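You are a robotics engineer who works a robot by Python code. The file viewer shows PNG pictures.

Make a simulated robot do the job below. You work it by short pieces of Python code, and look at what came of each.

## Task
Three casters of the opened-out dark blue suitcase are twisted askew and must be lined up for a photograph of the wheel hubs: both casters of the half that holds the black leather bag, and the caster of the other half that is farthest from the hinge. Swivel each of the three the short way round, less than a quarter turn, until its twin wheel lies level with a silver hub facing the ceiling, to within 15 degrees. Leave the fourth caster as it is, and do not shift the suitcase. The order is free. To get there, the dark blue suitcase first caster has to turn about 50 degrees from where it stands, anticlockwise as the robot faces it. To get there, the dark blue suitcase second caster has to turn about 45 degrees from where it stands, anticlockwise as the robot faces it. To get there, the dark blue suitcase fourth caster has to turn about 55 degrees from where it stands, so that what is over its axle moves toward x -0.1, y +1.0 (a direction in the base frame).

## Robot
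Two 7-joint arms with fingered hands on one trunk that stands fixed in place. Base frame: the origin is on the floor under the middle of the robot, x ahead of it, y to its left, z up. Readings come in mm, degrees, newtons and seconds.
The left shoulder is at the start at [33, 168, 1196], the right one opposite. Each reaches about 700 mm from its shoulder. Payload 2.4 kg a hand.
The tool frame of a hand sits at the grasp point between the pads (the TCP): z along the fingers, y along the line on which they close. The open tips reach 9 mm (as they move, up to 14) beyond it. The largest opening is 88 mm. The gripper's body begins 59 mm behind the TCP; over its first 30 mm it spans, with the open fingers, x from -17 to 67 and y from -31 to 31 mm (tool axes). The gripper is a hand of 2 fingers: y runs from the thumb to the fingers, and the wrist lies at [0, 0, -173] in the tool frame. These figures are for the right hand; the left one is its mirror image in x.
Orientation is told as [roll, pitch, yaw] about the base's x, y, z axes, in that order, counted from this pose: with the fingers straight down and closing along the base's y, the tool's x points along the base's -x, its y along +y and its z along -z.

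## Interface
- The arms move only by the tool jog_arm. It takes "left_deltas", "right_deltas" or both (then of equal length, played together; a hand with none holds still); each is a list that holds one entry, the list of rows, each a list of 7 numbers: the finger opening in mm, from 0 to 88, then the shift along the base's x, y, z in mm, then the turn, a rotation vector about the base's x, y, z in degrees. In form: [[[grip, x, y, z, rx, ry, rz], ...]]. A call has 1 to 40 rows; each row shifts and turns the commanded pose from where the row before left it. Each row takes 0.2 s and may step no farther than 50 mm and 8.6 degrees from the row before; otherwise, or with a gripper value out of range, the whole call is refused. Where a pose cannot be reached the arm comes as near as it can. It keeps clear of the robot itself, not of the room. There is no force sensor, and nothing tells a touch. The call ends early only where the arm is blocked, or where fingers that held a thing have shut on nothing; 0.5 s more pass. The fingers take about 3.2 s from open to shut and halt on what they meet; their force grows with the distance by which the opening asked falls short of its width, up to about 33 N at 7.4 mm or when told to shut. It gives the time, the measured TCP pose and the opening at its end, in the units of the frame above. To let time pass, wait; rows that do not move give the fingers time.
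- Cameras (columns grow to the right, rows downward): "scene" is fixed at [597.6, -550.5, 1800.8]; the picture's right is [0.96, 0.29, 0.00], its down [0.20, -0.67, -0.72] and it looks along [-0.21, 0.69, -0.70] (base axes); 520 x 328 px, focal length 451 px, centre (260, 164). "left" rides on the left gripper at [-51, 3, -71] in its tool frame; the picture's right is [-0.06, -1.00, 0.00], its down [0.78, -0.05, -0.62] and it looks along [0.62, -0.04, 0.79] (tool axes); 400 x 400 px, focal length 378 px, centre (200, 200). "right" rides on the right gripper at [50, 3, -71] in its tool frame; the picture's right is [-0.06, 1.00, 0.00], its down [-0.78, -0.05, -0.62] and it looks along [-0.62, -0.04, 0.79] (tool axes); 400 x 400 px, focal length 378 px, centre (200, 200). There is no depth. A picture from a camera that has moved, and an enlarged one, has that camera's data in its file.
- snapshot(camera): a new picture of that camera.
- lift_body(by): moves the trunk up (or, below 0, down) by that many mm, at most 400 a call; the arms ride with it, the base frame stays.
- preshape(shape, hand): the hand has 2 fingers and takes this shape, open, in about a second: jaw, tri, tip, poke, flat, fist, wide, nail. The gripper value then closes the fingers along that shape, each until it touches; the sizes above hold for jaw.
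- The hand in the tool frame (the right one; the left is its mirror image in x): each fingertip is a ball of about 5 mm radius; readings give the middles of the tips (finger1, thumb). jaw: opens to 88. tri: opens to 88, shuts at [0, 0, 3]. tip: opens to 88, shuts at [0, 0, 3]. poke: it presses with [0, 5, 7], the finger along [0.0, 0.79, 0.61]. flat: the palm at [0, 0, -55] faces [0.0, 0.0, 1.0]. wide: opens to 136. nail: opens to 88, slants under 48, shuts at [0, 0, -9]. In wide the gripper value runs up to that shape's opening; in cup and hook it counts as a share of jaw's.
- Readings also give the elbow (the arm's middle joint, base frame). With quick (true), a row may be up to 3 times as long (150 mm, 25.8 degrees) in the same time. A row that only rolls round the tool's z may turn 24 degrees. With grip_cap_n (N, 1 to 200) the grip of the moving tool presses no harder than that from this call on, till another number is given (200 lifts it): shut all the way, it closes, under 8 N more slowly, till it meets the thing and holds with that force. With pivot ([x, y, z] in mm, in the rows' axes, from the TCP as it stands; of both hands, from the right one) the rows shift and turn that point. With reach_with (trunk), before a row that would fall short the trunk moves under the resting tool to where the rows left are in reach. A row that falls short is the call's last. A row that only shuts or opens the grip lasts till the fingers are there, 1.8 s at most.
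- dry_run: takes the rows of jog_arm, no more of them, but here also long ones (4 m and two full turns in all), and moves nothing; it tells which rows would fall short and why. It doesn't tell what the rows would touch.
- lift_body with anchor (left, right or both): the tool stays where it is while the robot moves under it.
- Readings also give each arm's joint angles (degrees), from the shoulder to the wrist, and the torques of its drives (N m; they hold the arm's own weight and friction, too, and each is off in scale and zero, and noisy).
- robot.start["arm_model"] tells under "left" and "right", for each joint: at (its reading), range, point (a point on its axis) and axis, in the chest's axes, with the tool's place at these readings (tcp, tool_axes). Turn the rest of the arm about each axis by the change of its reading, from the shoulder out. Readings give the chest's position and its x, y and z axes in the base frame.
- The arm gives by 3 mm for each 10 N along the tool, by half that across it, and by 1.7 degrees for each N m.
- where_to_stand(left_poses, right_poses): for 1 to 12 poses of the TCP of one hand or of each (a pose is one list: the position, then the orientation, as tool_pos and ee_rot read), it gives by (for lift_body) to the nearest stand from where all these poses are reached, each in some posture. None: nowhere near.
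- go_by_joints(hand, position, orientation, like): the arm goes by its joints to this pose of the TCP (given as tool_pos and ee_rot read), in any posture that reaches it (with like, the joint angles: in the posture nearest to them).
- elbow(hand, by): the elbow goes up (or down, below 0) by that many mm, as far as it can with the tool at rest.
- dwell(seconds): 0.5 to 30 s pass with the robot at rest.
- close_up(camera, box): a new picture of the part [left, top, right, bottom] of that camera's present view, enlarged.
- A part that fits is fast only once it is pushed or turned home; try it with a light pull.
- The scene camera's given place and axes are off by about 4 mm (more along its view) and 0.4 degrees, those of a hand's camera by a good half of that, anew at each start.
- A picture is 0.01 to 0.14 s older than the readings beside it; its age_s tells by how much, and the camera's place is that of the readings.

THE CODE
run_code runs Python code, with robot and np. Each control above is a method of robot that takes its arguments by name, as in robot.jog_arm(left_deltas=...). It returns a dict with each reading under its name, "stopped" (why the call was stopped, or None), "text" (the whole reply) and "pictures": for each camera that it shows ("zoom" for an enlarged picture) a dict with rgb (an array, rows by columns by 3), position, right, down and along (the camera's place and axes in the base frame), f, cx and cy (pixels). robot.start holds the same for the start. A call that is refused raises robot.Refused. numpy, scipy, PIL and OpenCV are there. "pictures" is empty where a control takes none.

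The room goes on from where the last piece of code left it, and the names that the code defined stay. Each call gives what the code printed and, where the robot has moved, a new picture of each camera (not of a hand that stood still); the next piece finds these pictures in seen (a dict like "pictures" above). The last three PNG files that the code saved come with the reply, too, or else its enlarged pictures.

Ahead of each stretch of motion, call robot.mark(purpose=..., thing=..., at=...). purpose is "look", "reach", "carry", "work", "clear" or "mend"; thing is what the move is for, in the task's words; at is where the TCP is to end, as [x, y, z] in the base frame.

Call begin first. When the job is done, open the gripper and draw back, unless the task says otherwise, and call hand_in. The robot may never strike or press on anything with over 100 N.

Request:
begin()

```text
The code runs in /workdir/runs/start0.
time_s: 0.0
left_tool_pos: [283.9, 429.0, 1120.9]
left_ee_rot: [0.0, -0.1, 0.0]
left_gripper_width: 87.8
left_shape: jaw
left_fingertips: [[0.4, 49.2, 3.5], [-0.3, -50.6, 3.7]]
left_joint angles: [-1.8, 85.5, 30.5, 101.5, 90.5, -115.9, 100.2]
left_joint torques: [2.81, 7.58, 2.86, 0.61, 0.04, -0.04, -0.04]
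left_elbow: [55.6, 436.2, 1187.9]
right_tool_pos: [357.2, 21.0, 1036.0]
right_ee_rot: [0.0, 0.0, 0.2]
right_gripper_width: 88.0
right_shape: jaw
right_fingertips: [[-0.2, 48.5, 4.2], [-0.8, -48.8, 2.6]]
right_joint angles: [72.0, 12.5, -62.4, 101.8, 72.6, -115.3, -9.8]
right_joint torques: [8.92, -0.83, 3.35, 0.68, 0.04, -0.03, -0.04]
right_elbow: [290.1, -204.2, 1109.9]
trunk travel left (down, up): [-426.0, 424.0]
chest position: [16.7, 2.1, 1198.5]
chest axes: [[0.9984, 0.0003, -0.056], [-0.0004, 1.0, -0.0017], [0.056, 0.0018, 0.9984]]
at 0 s; pictures: scene, right, left
```

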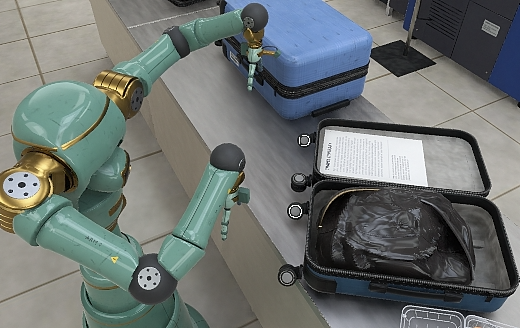

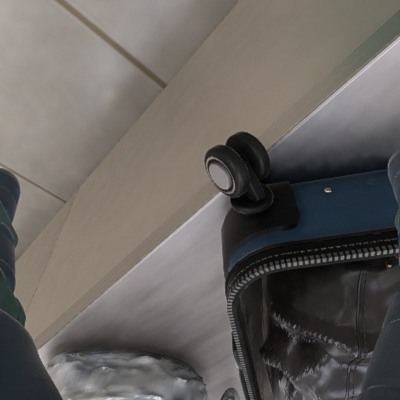

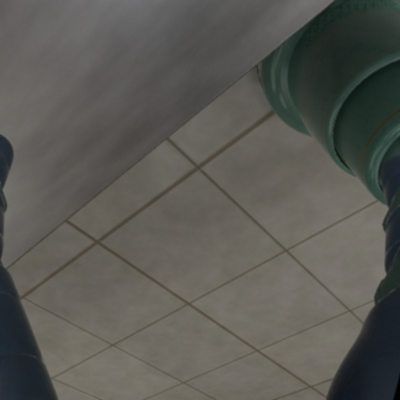

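```python
import json
from PIL import Image
print(robot.start.keys())
print(robot.start['arm_model'])
for k,p in robot.start['pictures'].items():
    print(k,{a:b for a,b in p.items() if a!='rgb'})
z=robot.close_up(camera='scene',box=[260,110,400,300])
print(z['text'])
p=z['pictures']['zoom']; print(p['rgb'].shape,{a:b for a,b in p.items() if a!='rgb'})
```

```text
dict_keys(['stopped', 'text', 'time_s', 'left_tool_pos', 'left_ee_rot', 'left_gripper_width', 'left_shape', 'left_fingertips', 'left_joint angles', 'left_joint torques', 'left_elbow', 'right_tool_pos', 'right_ee_rot', 'right_gripper_width', 'right_shape', 'right_fingertips', 'right_joint angles', 'right_joint torques', 'right_elbow', 'trunk travel left (down, up)', 'chest position', 'chest axes', 'pictures', 'arm_model'])
{'left': {'at': [-1.76, 85.52, 30.49, 101.47, 90.47, -115.93, 100.18], 'range': [[-66.0, 170.0], [-23.0, 147.0], [-147.0, 147.0], [2.0, 144.0], [-164.0, 164.0], [-115.0, 115.0], [-172.0, 172.0]], 'point': [[16.5, 101.7, 0.4], [16.5, 165.7, 0.5], [16.3, 246.6, -5.7], [39.9, 436.4, -6.9], [113.2, 450.7, 32.6], [258.9, 423.5, 115.4], [262.1, 423.7, 60.5]], 'axis': [[0.0001, -1.0, -0.0017], [0.9996, 0.0001, -0.0277], [0.0023, -0.9971, 0.0763], [0.4834, -0.0657, -0.8729], [-0.8584, 0.1602, -0.4874], [-0.1759, -0.9843, -0.0139], [-0.0581, -0.0037, 0.9983]], 'slides': [False, False, False, False, False, False, False], 'tcp': [268.9, 424.1, -57.4], 'tool_axes': [[-0.9983, -0.0004, -0.0581], [-0.0006, 1.0, 0.0037], [0.0581, 0.0037, -0.9983]]}, 'right': {'at': [72.04, 12.53, -62.39, 101.79, 72.59, -115.3, -9.82], 'range': [[-66.0, 170.0], [-23.0, 147.0], [-147.0, 147.0], [2.0, 144.0], [-164.0, 164.0], [-115.0, 115.0], [-172.0, 172.0]], 'point': [[16.5, -105.8, 0.1], [16.5, -169.9, 0.0], [91.9, -187.4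, -24.3], [276.8, -204.6, -70.3], [313.8, -134.5, -41.3], [335.5, 16.6, 32.9], [338.7, 16.7, -22.0]], 'axis': [[0.0001, -1.0, -0.0017], [-0.3057, 0.0016, -0.9521], [0.9295, -0.2163, -0.2988], [0.1752, -0.4539, 0.8737], [0.1279, 0.8904, 0.4369], [0.9839, -0.1693, 0.0571], [0.0582, 0.0015, -0.9983]], 'slides': [False, False, False, False, False, False, False], 'tcp': [345.6, 16.9, -139.9], 'tool_axes': [[-0.9983, -0.0012, -0.0582], [-0.0013, 1.0, 0.0014], [0.0582, 0.0015, -0.9983]]}}
scene {'position': array([ 597.6, -550.5, 1800.8]), 'right': array([0.9579, 0.287 , 0.    ]), 'down': array([ 0.2001, -0.6678, -0.7169]), 'along': array([-0.2058,  0.6868, -0.6972]), 'f': 450.6, 'cx': 260.0, 'cy': 164.0, 'age_s': 0.085}
right {'position': array([ 305.3,   25.5, 1108.5]), 'right': array([ 0.0595,  0.9982, -0.0026]), 'down': array([ 0.7856, -0.0451,  0.6171]), 'along': array([ 0.6159, -0.0387, -0.7869]), 'f': 378.5, 'cx': 200.0, 'cy': 200.0, 'age_s': 0.056}
left {'position': array([ 335.6,  432.2, 1192.5]), 'right': array([ 0.0632, -0.998 , -0.001 ]), 'down': array([-0.7832, -0.0502,  0.6197]), 'along': array([-0.6185, -0.0384, -0.7848]), 'f': 378.5, 'cx': 200.0, 'cy': 200.0, 'age_s': 0.057}
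1.73 times; it has an f, cx and cy of its own
(328, 520, 3) {'position': array([ 597.6, -550.5, 1800.8]), 'right': array([0.9579, 0.287 , 0.    ]), 'down': array([ 0.2001, -0.6678, -0.7169]), 'along': array([-0.2058,  0.6868, -0.6972]), 'f': 777.9, 'cx': 139.2, 'cy': 93.2, 'age_s': 0.085}
at 0 s; pictures: 002_zoom.png
```

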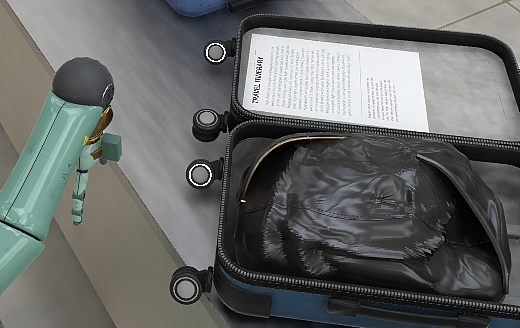

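```python
Z={}
cs={'A':(289,274),'B':(297,211),'C':(299,181),'D':(305,140)}
ims=[]
for k,(u,v) in cs.items():
    z=robot.close_up(camera='scene',box=[u-39,v-25,u+39,v+25])
    Z[k]=z['pictures']['zoom']; print(k,z['text'],Z[k]['f'],Z[k]['cx'],Z[k]['cy'])
    ims.append(Z[k]['rgb'])
Image.fromarray(np.vstack([np.hstack(ims[:2]),np.hstack(ims[2:])])).resize((1560,984),Image.LANCZOS).save('a.png')
z=robot.close_up(camera='right',box=[185,115,305,235]); ZR=z['pictures']['zoom']
print(z['text'],ZR['rgb'].shape)
Image.fromarray(ZR['rgb']).resize((1000,1000),Image.LANCZOS).save('b.png')
Image.fromarray(robot.start['pictures']['scene']['rgb']).resize((1560,984),Image.LANCZOS).save('c.png')
```

```text
A 6.56 times; it has an f, cx and cy of its own 2955.8 69.8 -557.6
B 6.56 times; it has an f, cx and cy of its own 2955.8 17.3 -144.3
C 6.56 times; it has an f, cx and cy of its own 2955.8 4.2 52.5
D 6.56 times; it has an f, cx and cy of its own 2955.8 -35.2 321.4
3.33 times; it has an f, cx and cy of its own (400, 400, 3)
at 0 s; pictures: a.png, b.png, c.png
```

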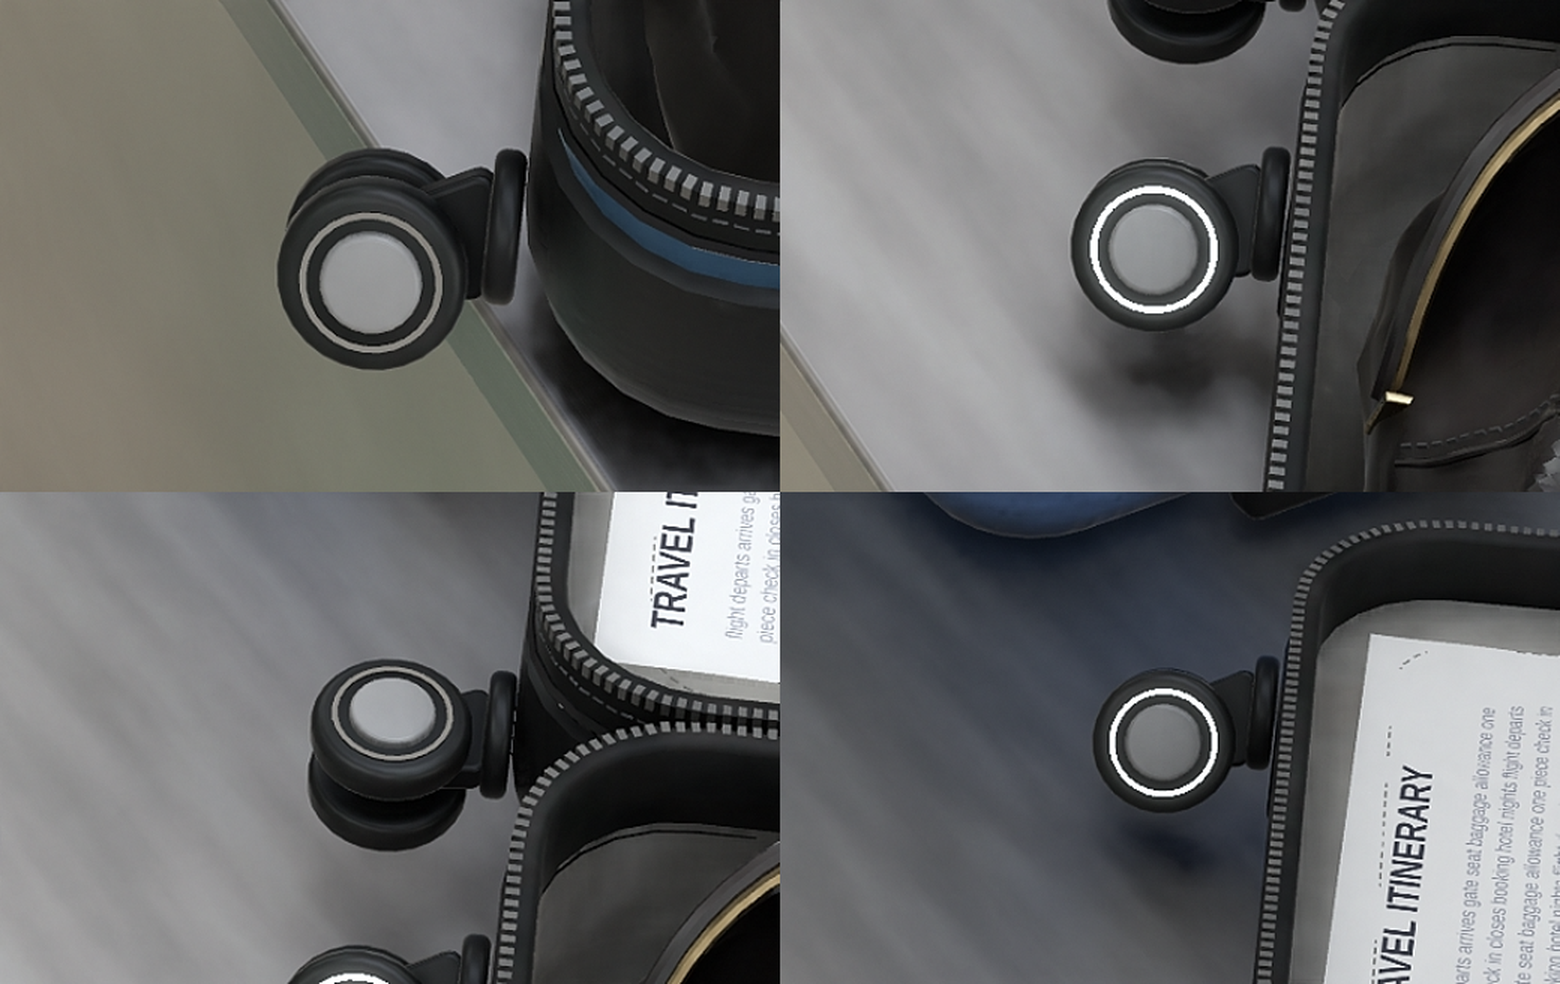

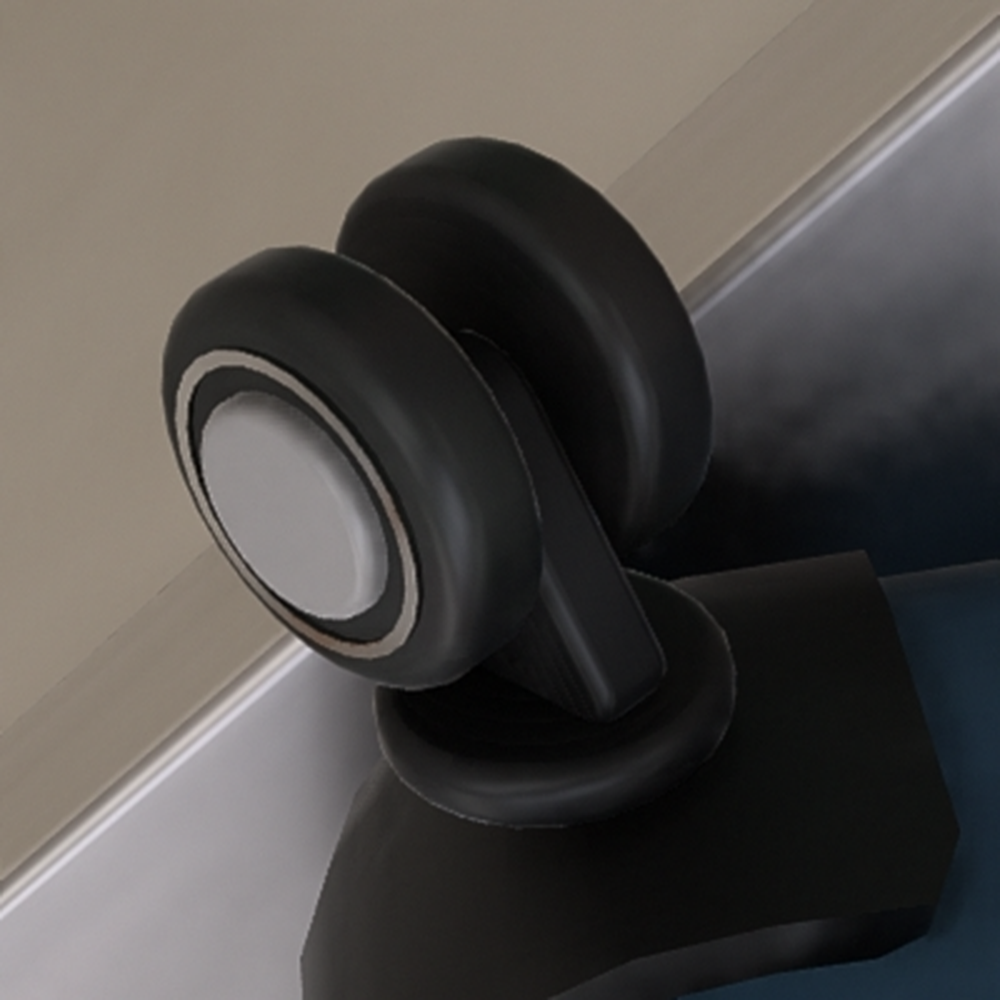

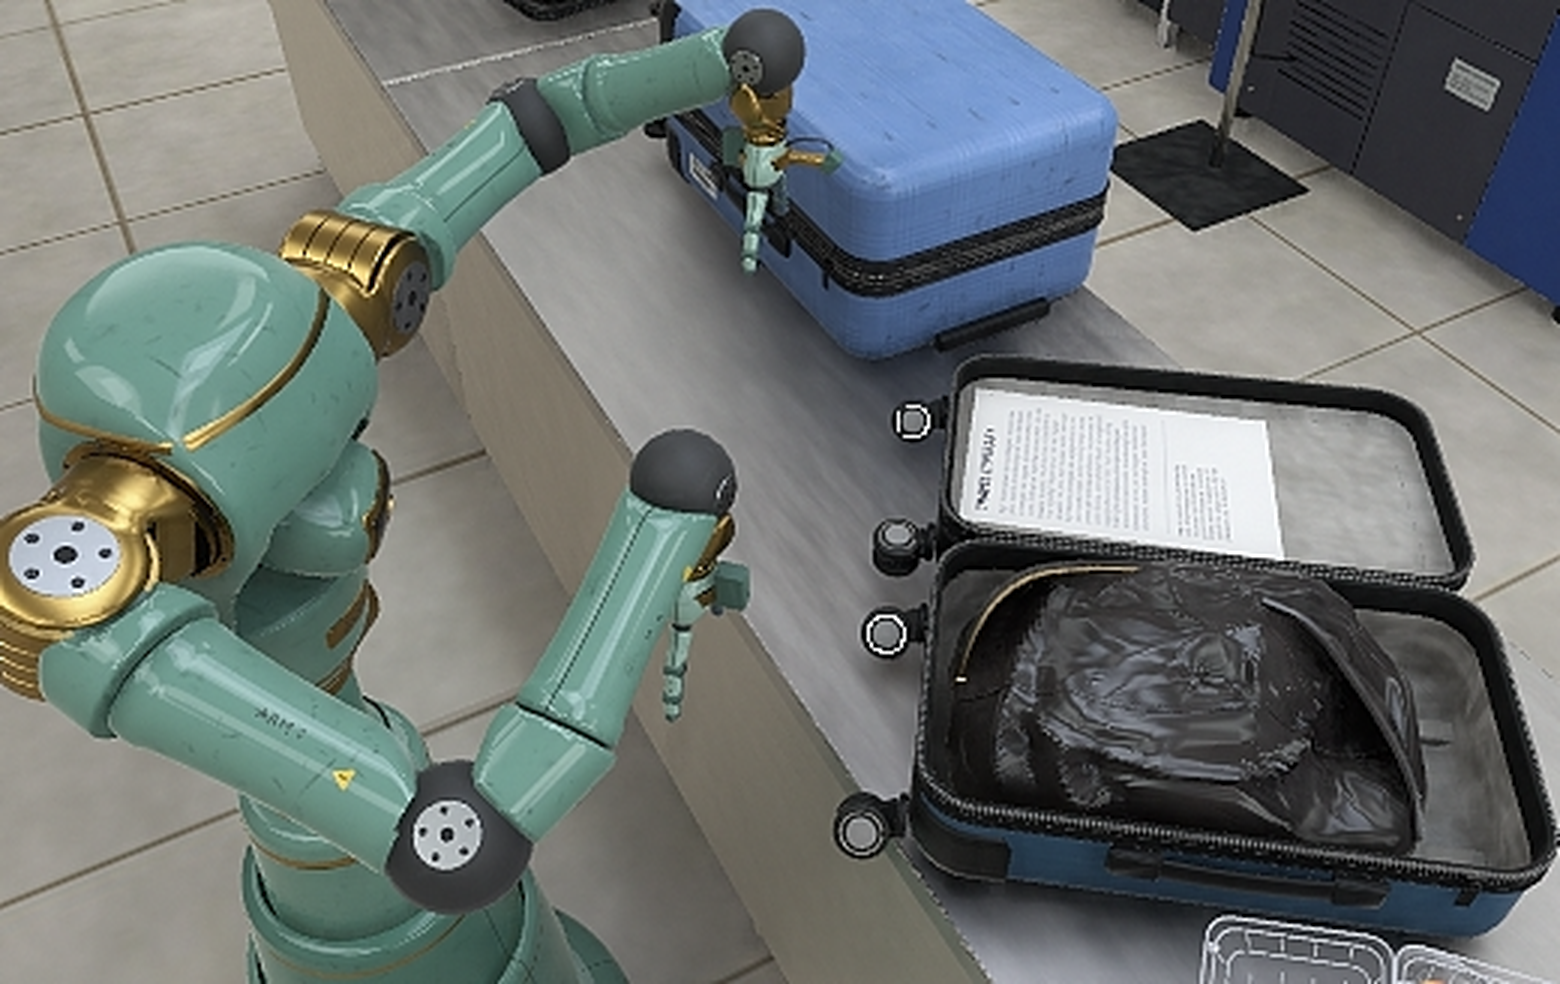

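```python
import cv2
from scipy.optimize import least_squares
from scipy.spatial.transform import Rotation as Rot
def ray(p,u,v):
    d=p['along']+p['right']*(u-p['cx'])/p['f']+p['down']*(v-p['cy'])/p['f']
    return np.array(p['position'],float),d/np.linalg.norm(d)
def proj(p,X):
    d=np.asarray(X,float)-p['position']
    return np.stack([p['cx']+p['f']*(d@p['right'])/(d@p['along']),p['cy']+p['f']*(d@p['down'])/(d@p['along'])],-1)
def tri(rays):
    A=np.zeros((3,3));b=np.zeros(3)
    for o,d in rays:
        M=np.eye(3)-np.outer(d,d);A+=M;b+=M@o
    X=np.linalg.solve(A,b)
    return X,[np.linalg.norm(np.cross(X-o,d)) for o,d in rays]
X,e=tri([ray(Z['A'],370/1.5,283/1.5),ray(ZR,285/2.5,508/2.5)])
print(X,e)
d=(X-Z['A']['position'])@Z['A']['along']
print('wheel dia',186/1.5*d/Z['A']['f'],'ring outer',141/1.5*d/Z['A']['f'])
for k in 'ABCD':
    Image.fromarray(Z[k]['rgb'][64:264,160:400]).resize((1200,1000),Image.BICUBIC).save(f'z{k}.png')
im=np.vstack([np.hstack([Z[k]['rgb'][64:264,160:400] for k in kk]) for kk in ('AB','CD')])
im=(255*(im/255.)**0.6).astype(np.uint8)
Image.fromarray(im).resize((1920,1600),Image.BICUBIC).save('a.png')
```

```text
[489.79773513  31.65684544 842.84647571] [np.float64(1.8739580855676394), np.float64(1.873958085567642)]
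wheel dia 45.722691610319 ring outer 34.66075009169344
at 0 s; pictures: zC.png, zD.png, a.png
```

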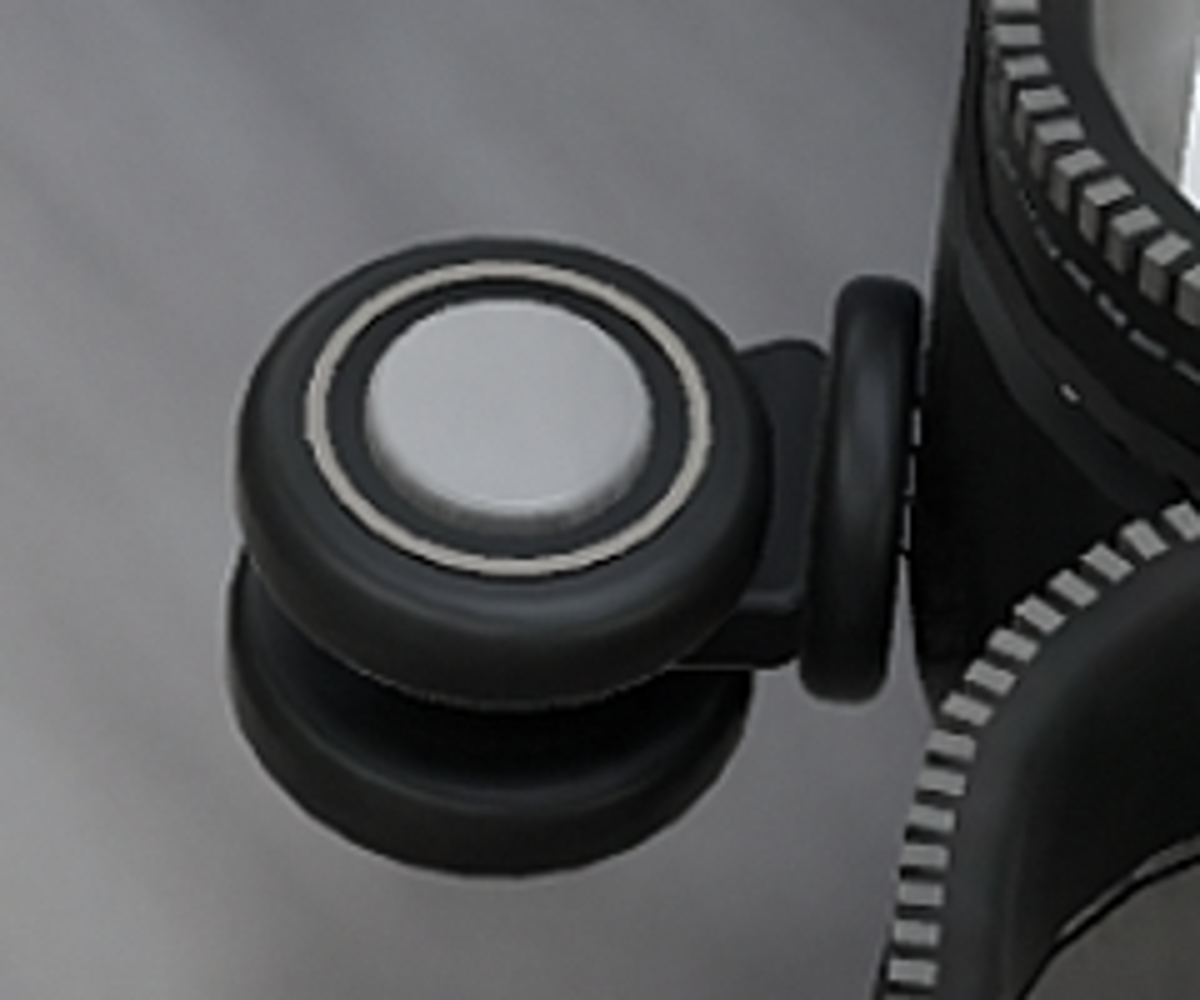

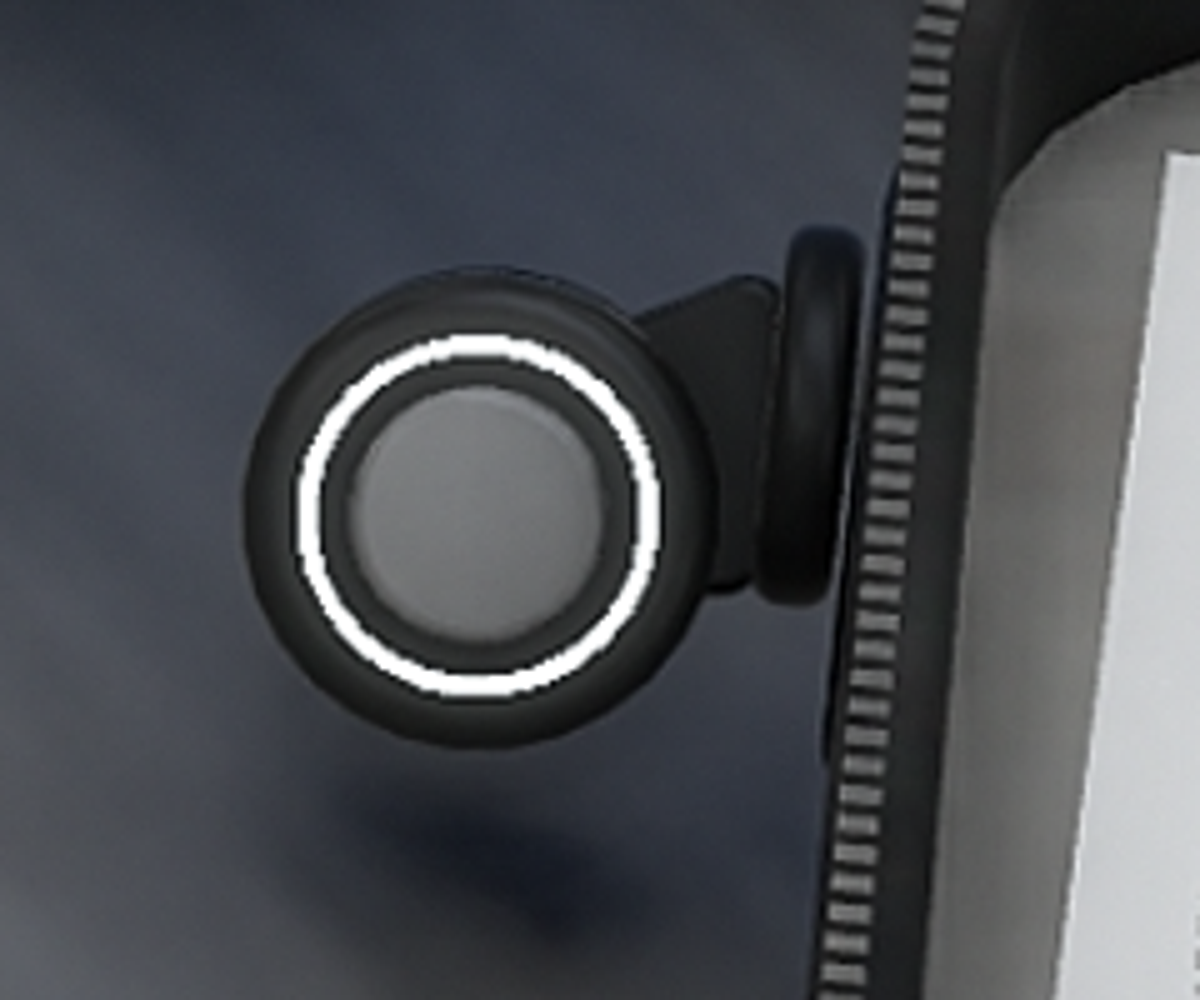

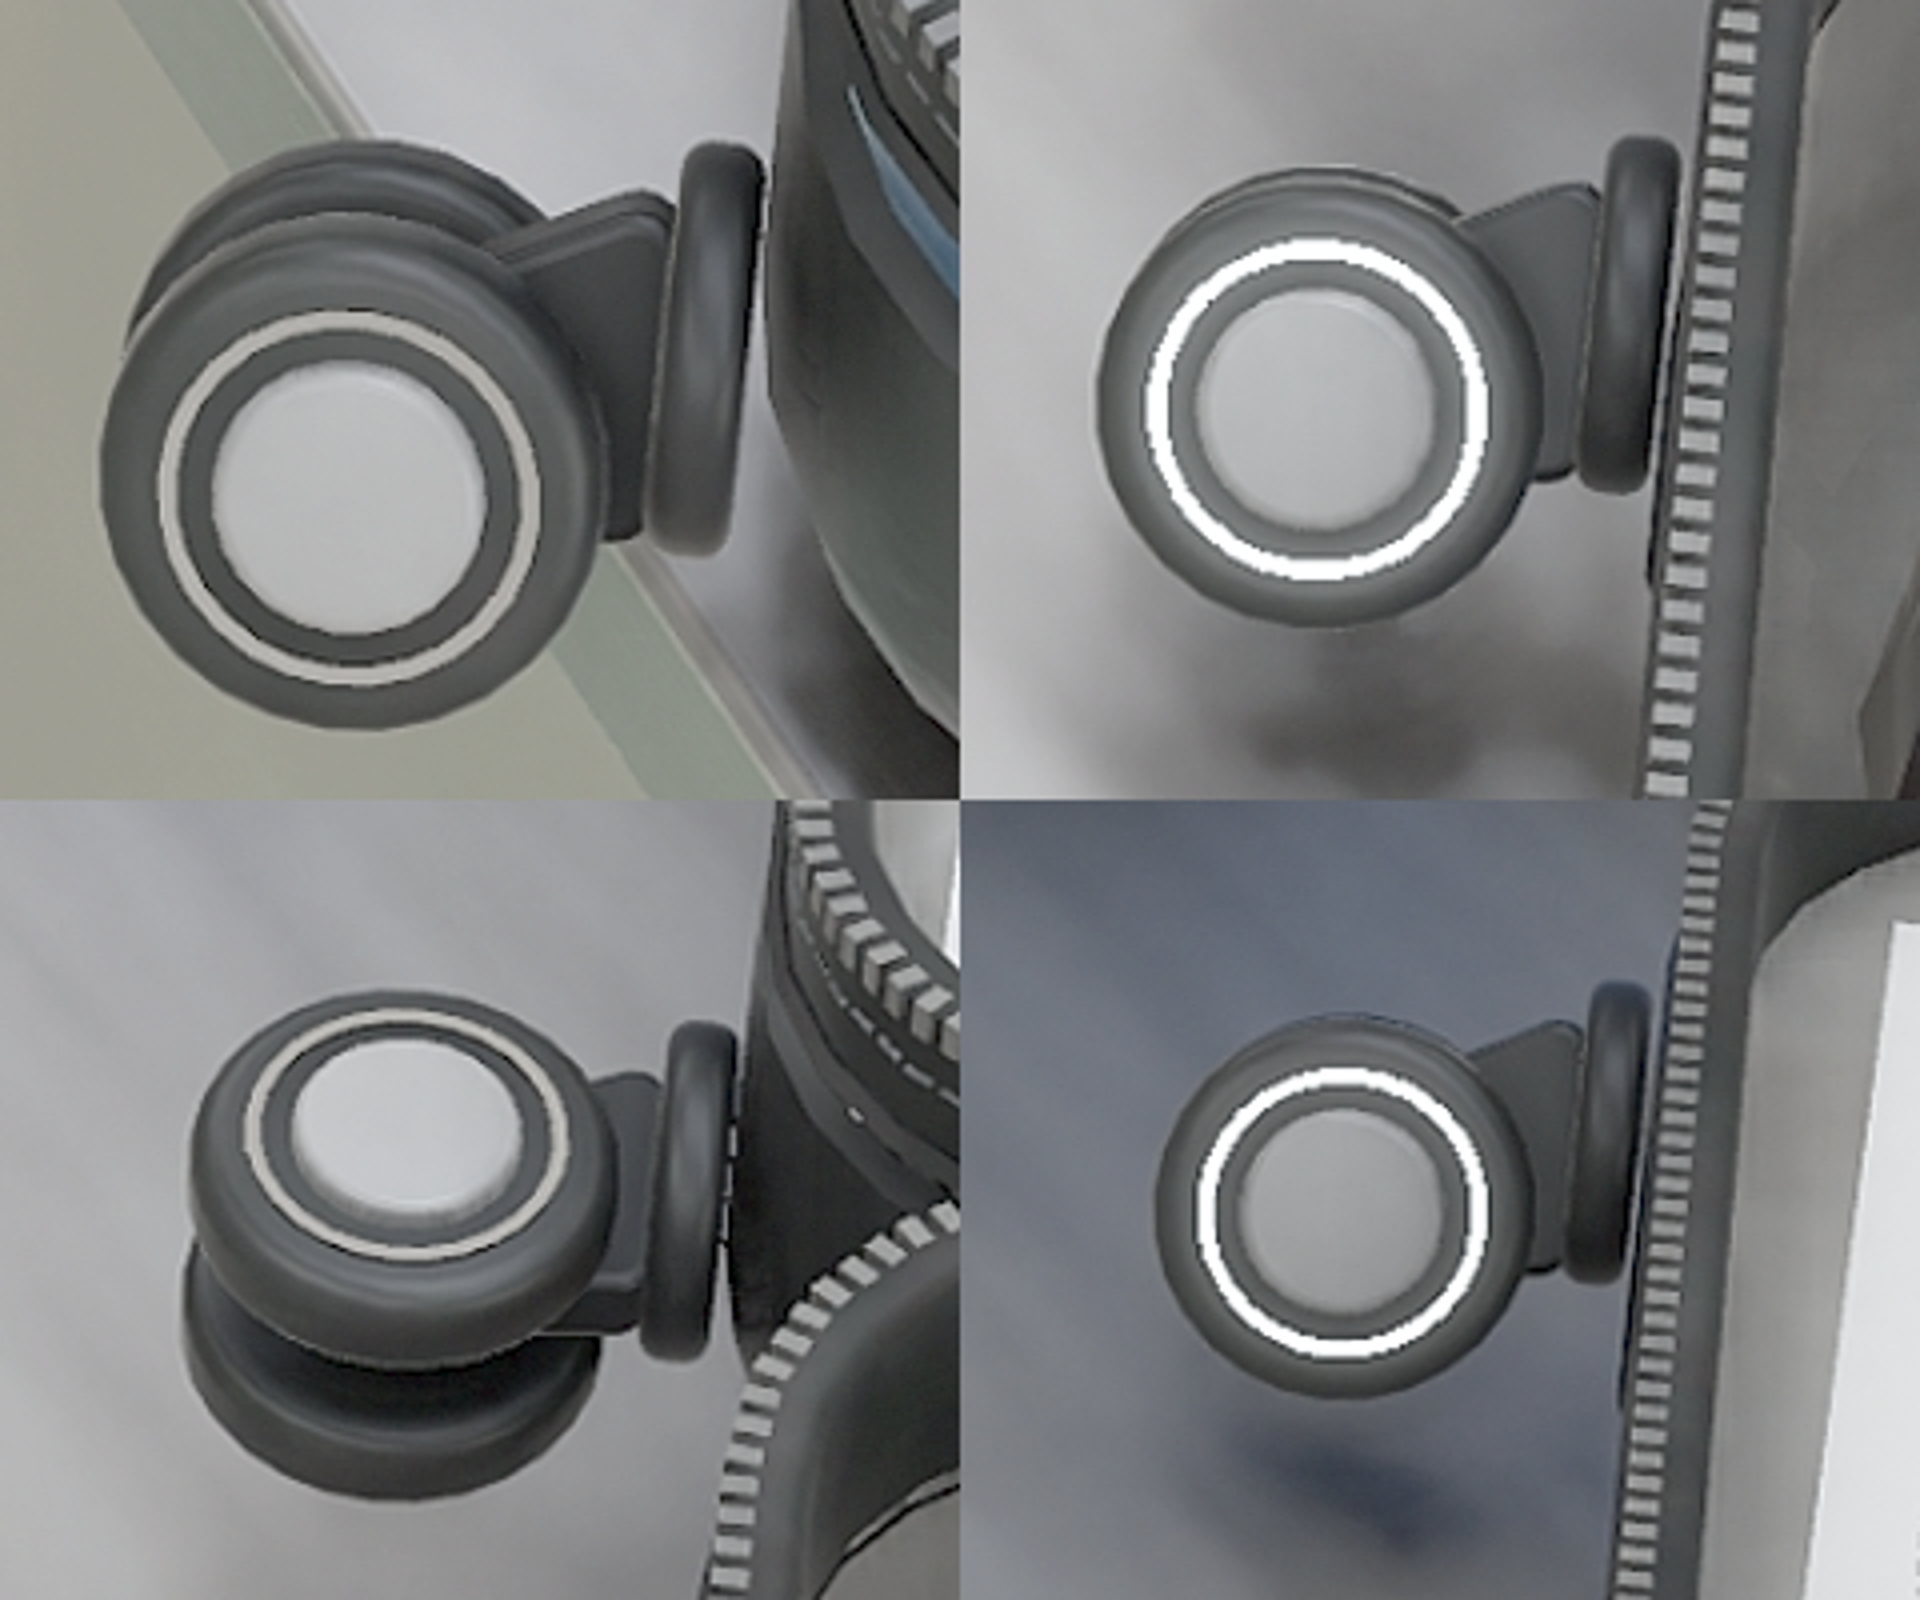

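```python
from scipy.ndimage import map_coordinates, gaussian_filter
def ringpts(p,ell,w=0.14,n=72):
    # ell: cv2 ellipse ((cx,cy),(D1,D2),ang) in continuous px coords
    g=p['rgb'].astype(float).mean(2)
    for it in range(3):
        (cx,cy),(a,b),an=ell; an=np.radians(an); R=np.array([[np.cos(an),-np.sin(an)],[np.sin(an),np.cos(an)]])
        pts=[]
        for t in np.linspace(0,2*np.pi,n,endpoint=False):
            d=R@np.array([a/2*np.cos(t),b/2*np.sin(t)])
            s=np.linspace(1-w,1+w,41)
            q=np.array([cx,cy])+s[:,None]*d
            v=map_coordinates(g,[q[:,1]-.5,q[:,0]-.5],order=1)
            if v.max()-v.min()<20: continue
            wt=np.clip(v-(v.max()+v.min())/2,0,None)
            pts.append((q*wt[:,None]).sum(0)/wt.sum())
        pts=np.array(pts,np.float32); ell=cv2.fitEllipse(pts)
    return pts,ell
init={'A':((160+350/4,64+498/4),(364/4,356/4),0),'B':((160+(1317-960)/4,64+410/4),(320/4,322/4),0),'C':((160+408/4,64+(1134-800)/4),(310/4,238/4),5),'D':((160+(1343-960)/4,64+(1213-800)/4),(272/4,274/4),0)}
RP={}
for k in 'ABCD':
    RP[k],e=ringpts(Z[k],init[k]); print(k,e)
e0=cv2.fitEllipse(np.array([(225,357),(183,410),(210,510),(280,615),(360,652),(410,590),(380,490),(300,390)],np.float32)/2.5)
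RPR,e=ringpts(ZR,e0,w=0.08); print(e)
def circ_res(p,pts,c,n,r):
    out=[]
    for u,v in pts:
        o,d=ray(p,u,v); t=((c-o)@n)/(d@n); X=o+t*d
        rr=X-c; Y=c+rr/np.linalg.norm(rr)*r
        out.append(np.sign(np.linalg.norm(rr)-r)*np.linalg.norm(np.cross(Y-o,d)))
    return np.array(out)
def axes(yaw):
    y=np.radians(yaw); return np.array([np.cos(y),np.sin(y),0]),np.array([-np.sin(y),np.cos(y),0]),np.array([0,0,1.])
def nrm(yaw,th):
    a,l,u=axes(yaw); t=np.radians(th); return u*np.cos(t)-l*np.sin(t)
def f(x):
    c=x[:3]; n=nrm(x[3],x[4])
    return np.r_[circ_res(Z['A'],RP['A'],c+x[6:9],n,x[5]),circ_res(ZR,RPR,c,n,x[5]),x[6:9]/8*0.5]
s=least_squares(f,[490,32,843,8,50,16.5,0,0,0],loss='soft_l1',f_scale=0.2); print(s.x.round(2),np.std(s.fun))
r0=s.x[5]
for k,th in zip('ABCD',(50,45,0,55)):
    o,d=ray(Z[k],*RP[k].mean(0))
    for r in (r0,):
        s2=least_squares(lambda x:np.r_[circ_res(Z[k],RP[k],x[:3],nrm(8,x[3]),r),(x[3]-th)*0.02],[*(o+d*1200),th]); print(k,s2.x.round(1),np.std(s2.fun))
# rim
S=robot.start['pictures']['scene']
def onz(p,u,v,z):
    o,d=ray(p,u,v); return o+d*(z-o[2])/d[2]
for nm,pp in {'near rim':[(921,740),(938,580),(943,500),(953,385)],'far side':[(990,358),(1390,393)],'near side':[(990,817),(1490,880)],'table edge':[(320,0),(985,975)]}.items():
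    P=np.array([onz(S,u/3,v/3,880) for u,v in pp]); dd=P[-1]-P[0]; print(nm,P.round(0),np.degrees(np.arctan2(dd[1],dd[0])))
```

```text
A ((247.16552734375, 188.52774047851562), (88.34367370605469, 91.86174011230469), 120.73841857910156)
B ((249.3748016357422, 166.55628967285156), (79.90233612060547, 80.7402114868164), 137.20404052734375)
C ((261.6639709472656, 147.55128479003906), (59.38864517211914, 77.14081573486328), 94.76295471191406)
D ((255.70265197753906, 167.09202575683594), (68.28717041015625, 68.60548400878906), 60.23387145996094)
((118.46631622314453, 201.9752655029297), (64.58597564697266, 134.5924072265625), 146.30796813964844)
[ 4.8403e+02  3.0950e+01  8.4894e+02  8.2000e+00  5.0120e+01  1.6710e+01
  7.3700e+00 -2.2000e-01 -1.4200e+00] 0.05653019813684088
A [491.3  31.  847.   50. ] 0.04063521632077937
B [462.5 237.8 847.9  44.1] 0.05898795629379959
C [448.5 337.  874.9   4.8] 0.04348732233731705
D [421.1 534.7 846.   51.1] 0.05494386744437777
near rim [[521. 110. 880.]
 [498. 287. 880.]
 [481. 391. 880.]
 [455. 566. 880.]] 98.17963122163194
far side [[485. 622. 880.]
 [900. 685. 880.]] 8.59896556840668
near side [[588.  54. 880.]
 [959. 108. 880.]] 8.300229182168671
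table edge [[-678. 1206.  880.]
 [ 608.  -76.  880.]] -44.88516956899323
at 0 s; pictures: none, as the robot has not moved
```

```python
def zoom(cam,box):
    return robot.close_up(camera=cam,box=[int(round(b)) for b in box])['pictures']['zoom']
def gam(im,g=0.65): return (255*(im/255.)**g).astype(np.uint8)
h1=zoom('scene',[180,0,340,100]);h2=zoom('scene',[150,140,310,245])
Image.fromarray(np.hstack([h1['rgb'][:,130:390],h2['rgb'][:,130:390]])).resize((1560,984),Image.BICUBIC).save('a.png')
R0=robot.start['pictures']['right']; L0=robot.start['pictures']['left']
Image.fromarray(gam(np.hstack([R0['rgb'],L0['rgb']]))).resize((2000,1000),Image.BICUBIC).save('b.png')
h3=zoom('scene',[200,40,400,166])
Image.fromarray(gam(h3['rgb'],.8)).resize((1560,984),Image.BICUBIC).save('c.png')
```

```text
at 0 s; pictures: a.png, b.png, c.png
```

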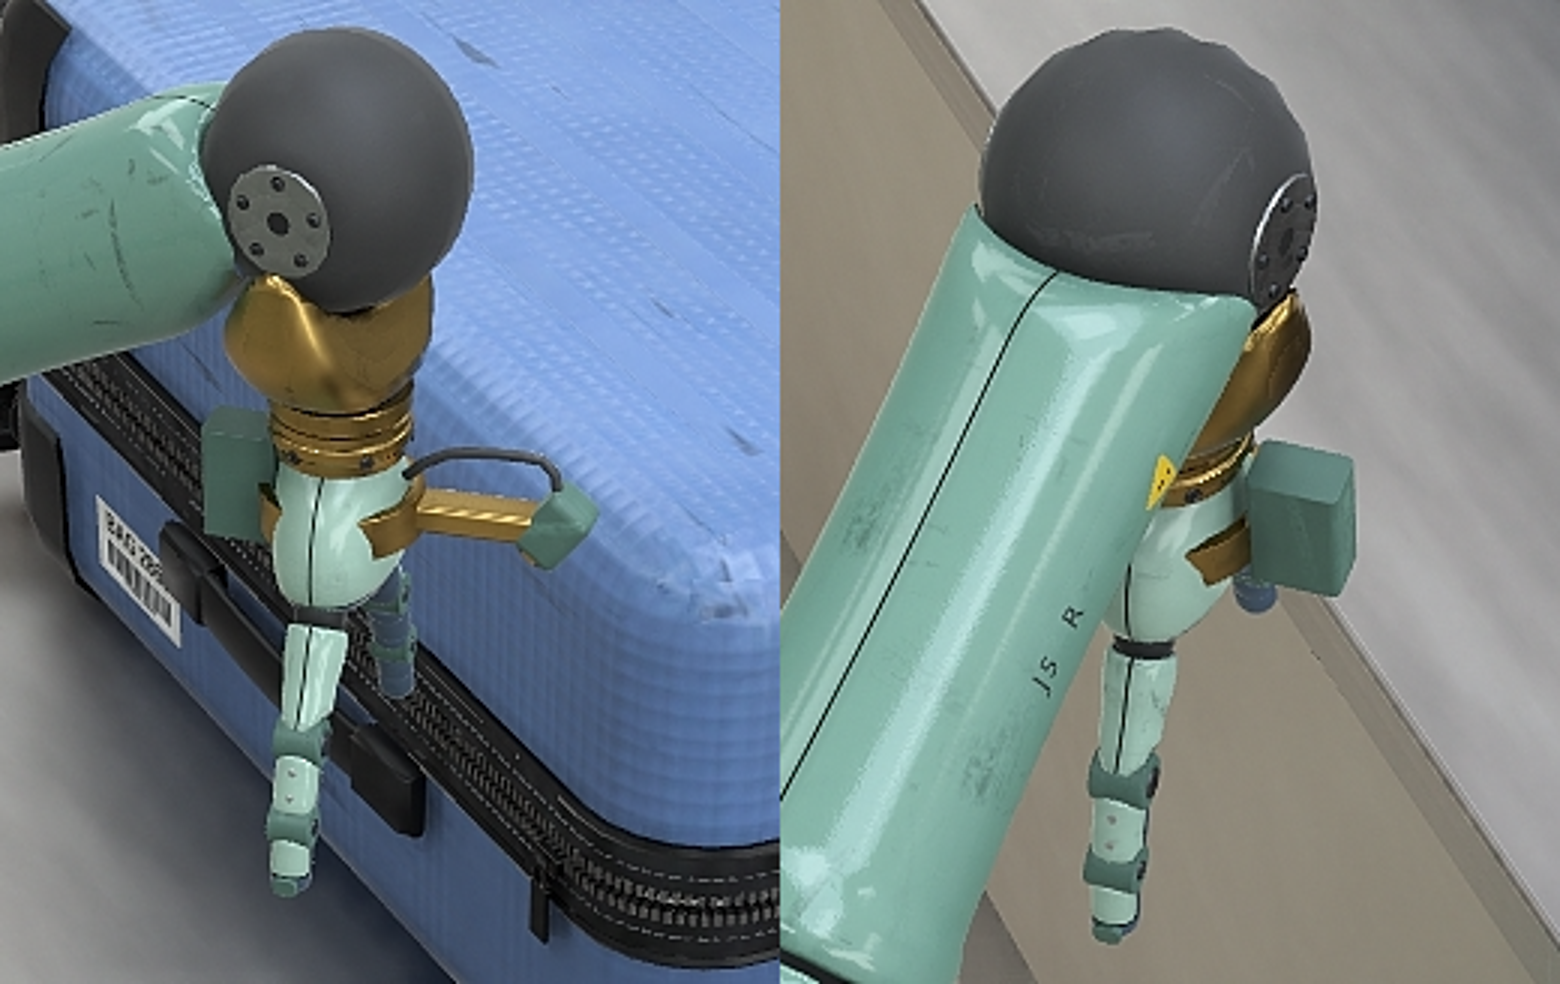

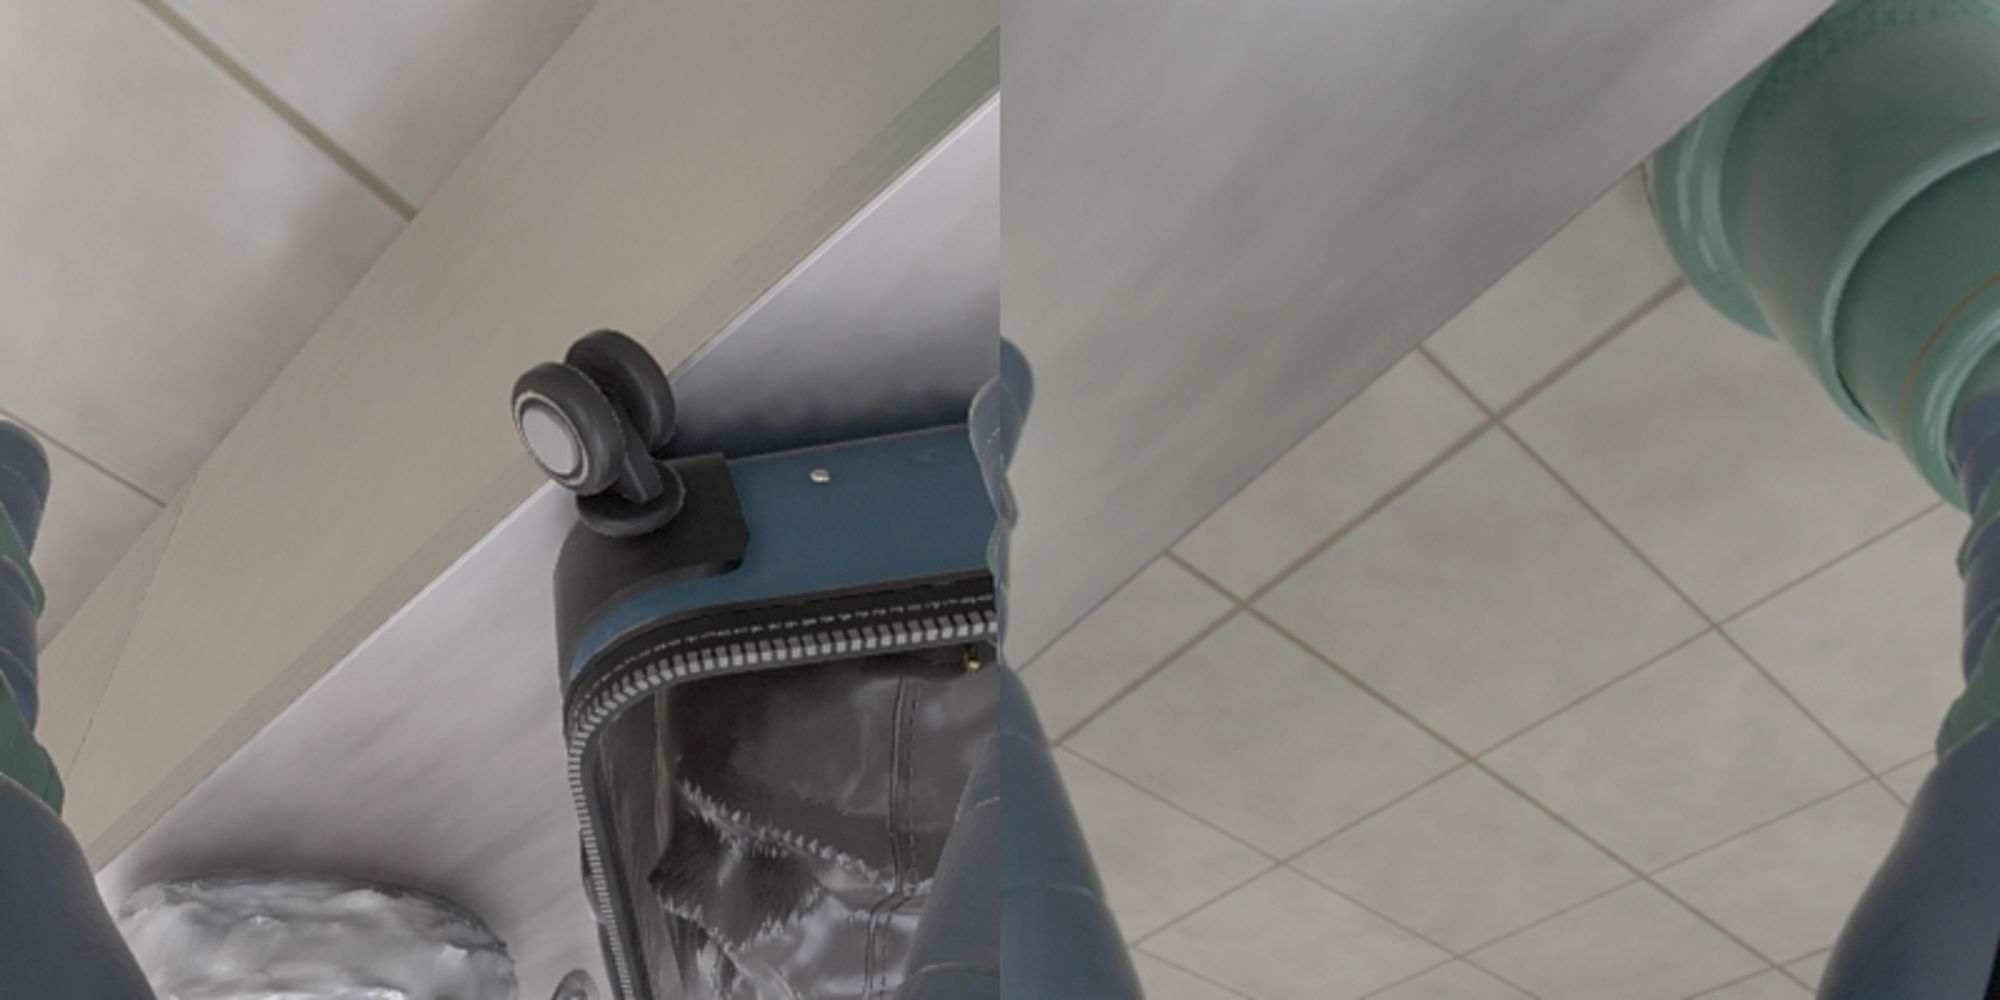

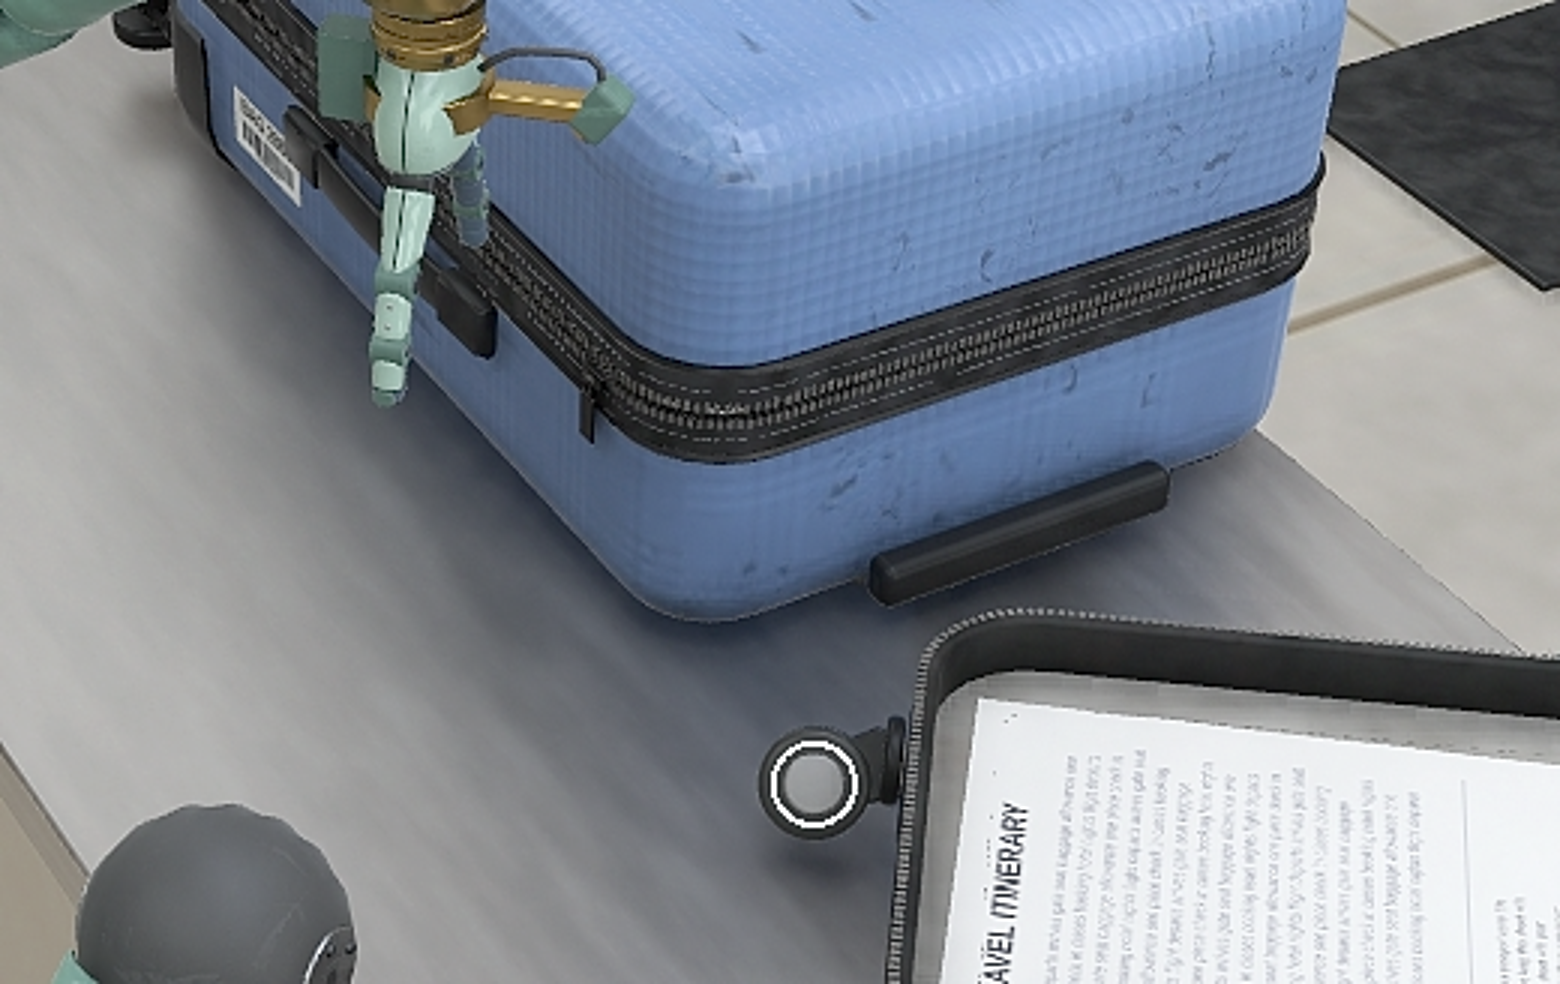

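```python
obs=[(R0,1000/2.5,90/2.5),(R0,100/2.5,870/2.5),(R0,680/2.5,368/2.5),(L0,(1835-1000)/2.5,0),(L0,(1015-1000)/2.5,670/2.5),(Z['A'],275/1.5,0),(Z['A'],615/1.5,490/1.5),(h3,0,742/3)]
def f(x):
    m=np.array([np.cos(np.radians(x[0])),np.sin(np.radians(x[0])),0])
    return [ (onz(p,u,v,x[2])@m-x[1])/np.linalg.norm(onz(p,u,v,x[2])-p['position'])*400 for p,u,v in obs]
s=least_squares(f,[45,400,790]);print(s.x,s.fun.round(1))
zt=s.x[2]
print('blue corner bottom',onz(h3,700/3,620/3,zt+15),onz(h3,1250/3,435/3,zt+15),onz(h3,230/3,165/3,zt+15))
for z in (1000,1030,1060): print('top',onz(h3,740/3,170/3,z))
# rim height: rim line in right cam vs scene
a,l,up=axes(8.3)
for z in (880,890,900,910,920):
    print(z,[round(onz(R0,u/2.5,v/2.5,z)@a,1) for u,v in [(740,656),(980,627)]],[round(onz(Z['B'],u/1.5,v/1.5,z)@a,1) for u,v in [(1277-780,480),(1303-780,130)]])
print('ringA.a',np.array([484,31,849])@a,np.array([491.3,31,847])@a,[np.array(q)@a for q in ([462.5,237.8,0],[448.5,337,0],[421.1,534.7,0])])
```

```text
[ 44.91193297 405.37066818 796.10573777] [-0.7 -0.  -0.3 -0.4  0.1  1.4  2.1  1.1]
blue corner bottom [341.00188839 669.25589538 811.10573777] [558.92817711 882.1144735  811.10573777] [ 10.62746879 970.67189701 811.10573777]
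top [ 332.26416547  738.96844165 1000.        ]
top [ 342.20431911  690.66168184 1030.        ]
top [ 352.14447275  642.35492204 1060.        ]
880 [np.float64(566.5), np.float64(568.3)] [np.float64(530.7), np.float64(529.4)]
890 [np.float64(555.1), np.float64(556.8)] [np.float64(530.5), np.float64(529.2)]
900 [np.float64(543.7), np.float64(545.3)] [np.float64(530.3), np.float64(529.0)]
910 [np.float64(532.2), np.float64(533.8)] [np.float64(530.1), np.float64(528.8)]
920 [np.float64(520.8), np.float64(522.3)] [np.float64(529.9), np.float64(528.6)]
ringA.a 483.4055241404114 490.6290624006149 [np.float64(491.9835820424298), np.float64(492.4503561347608), np.float64(493.87657045216343)]
at 0 s; pictures: none, as the robot has not moved
```

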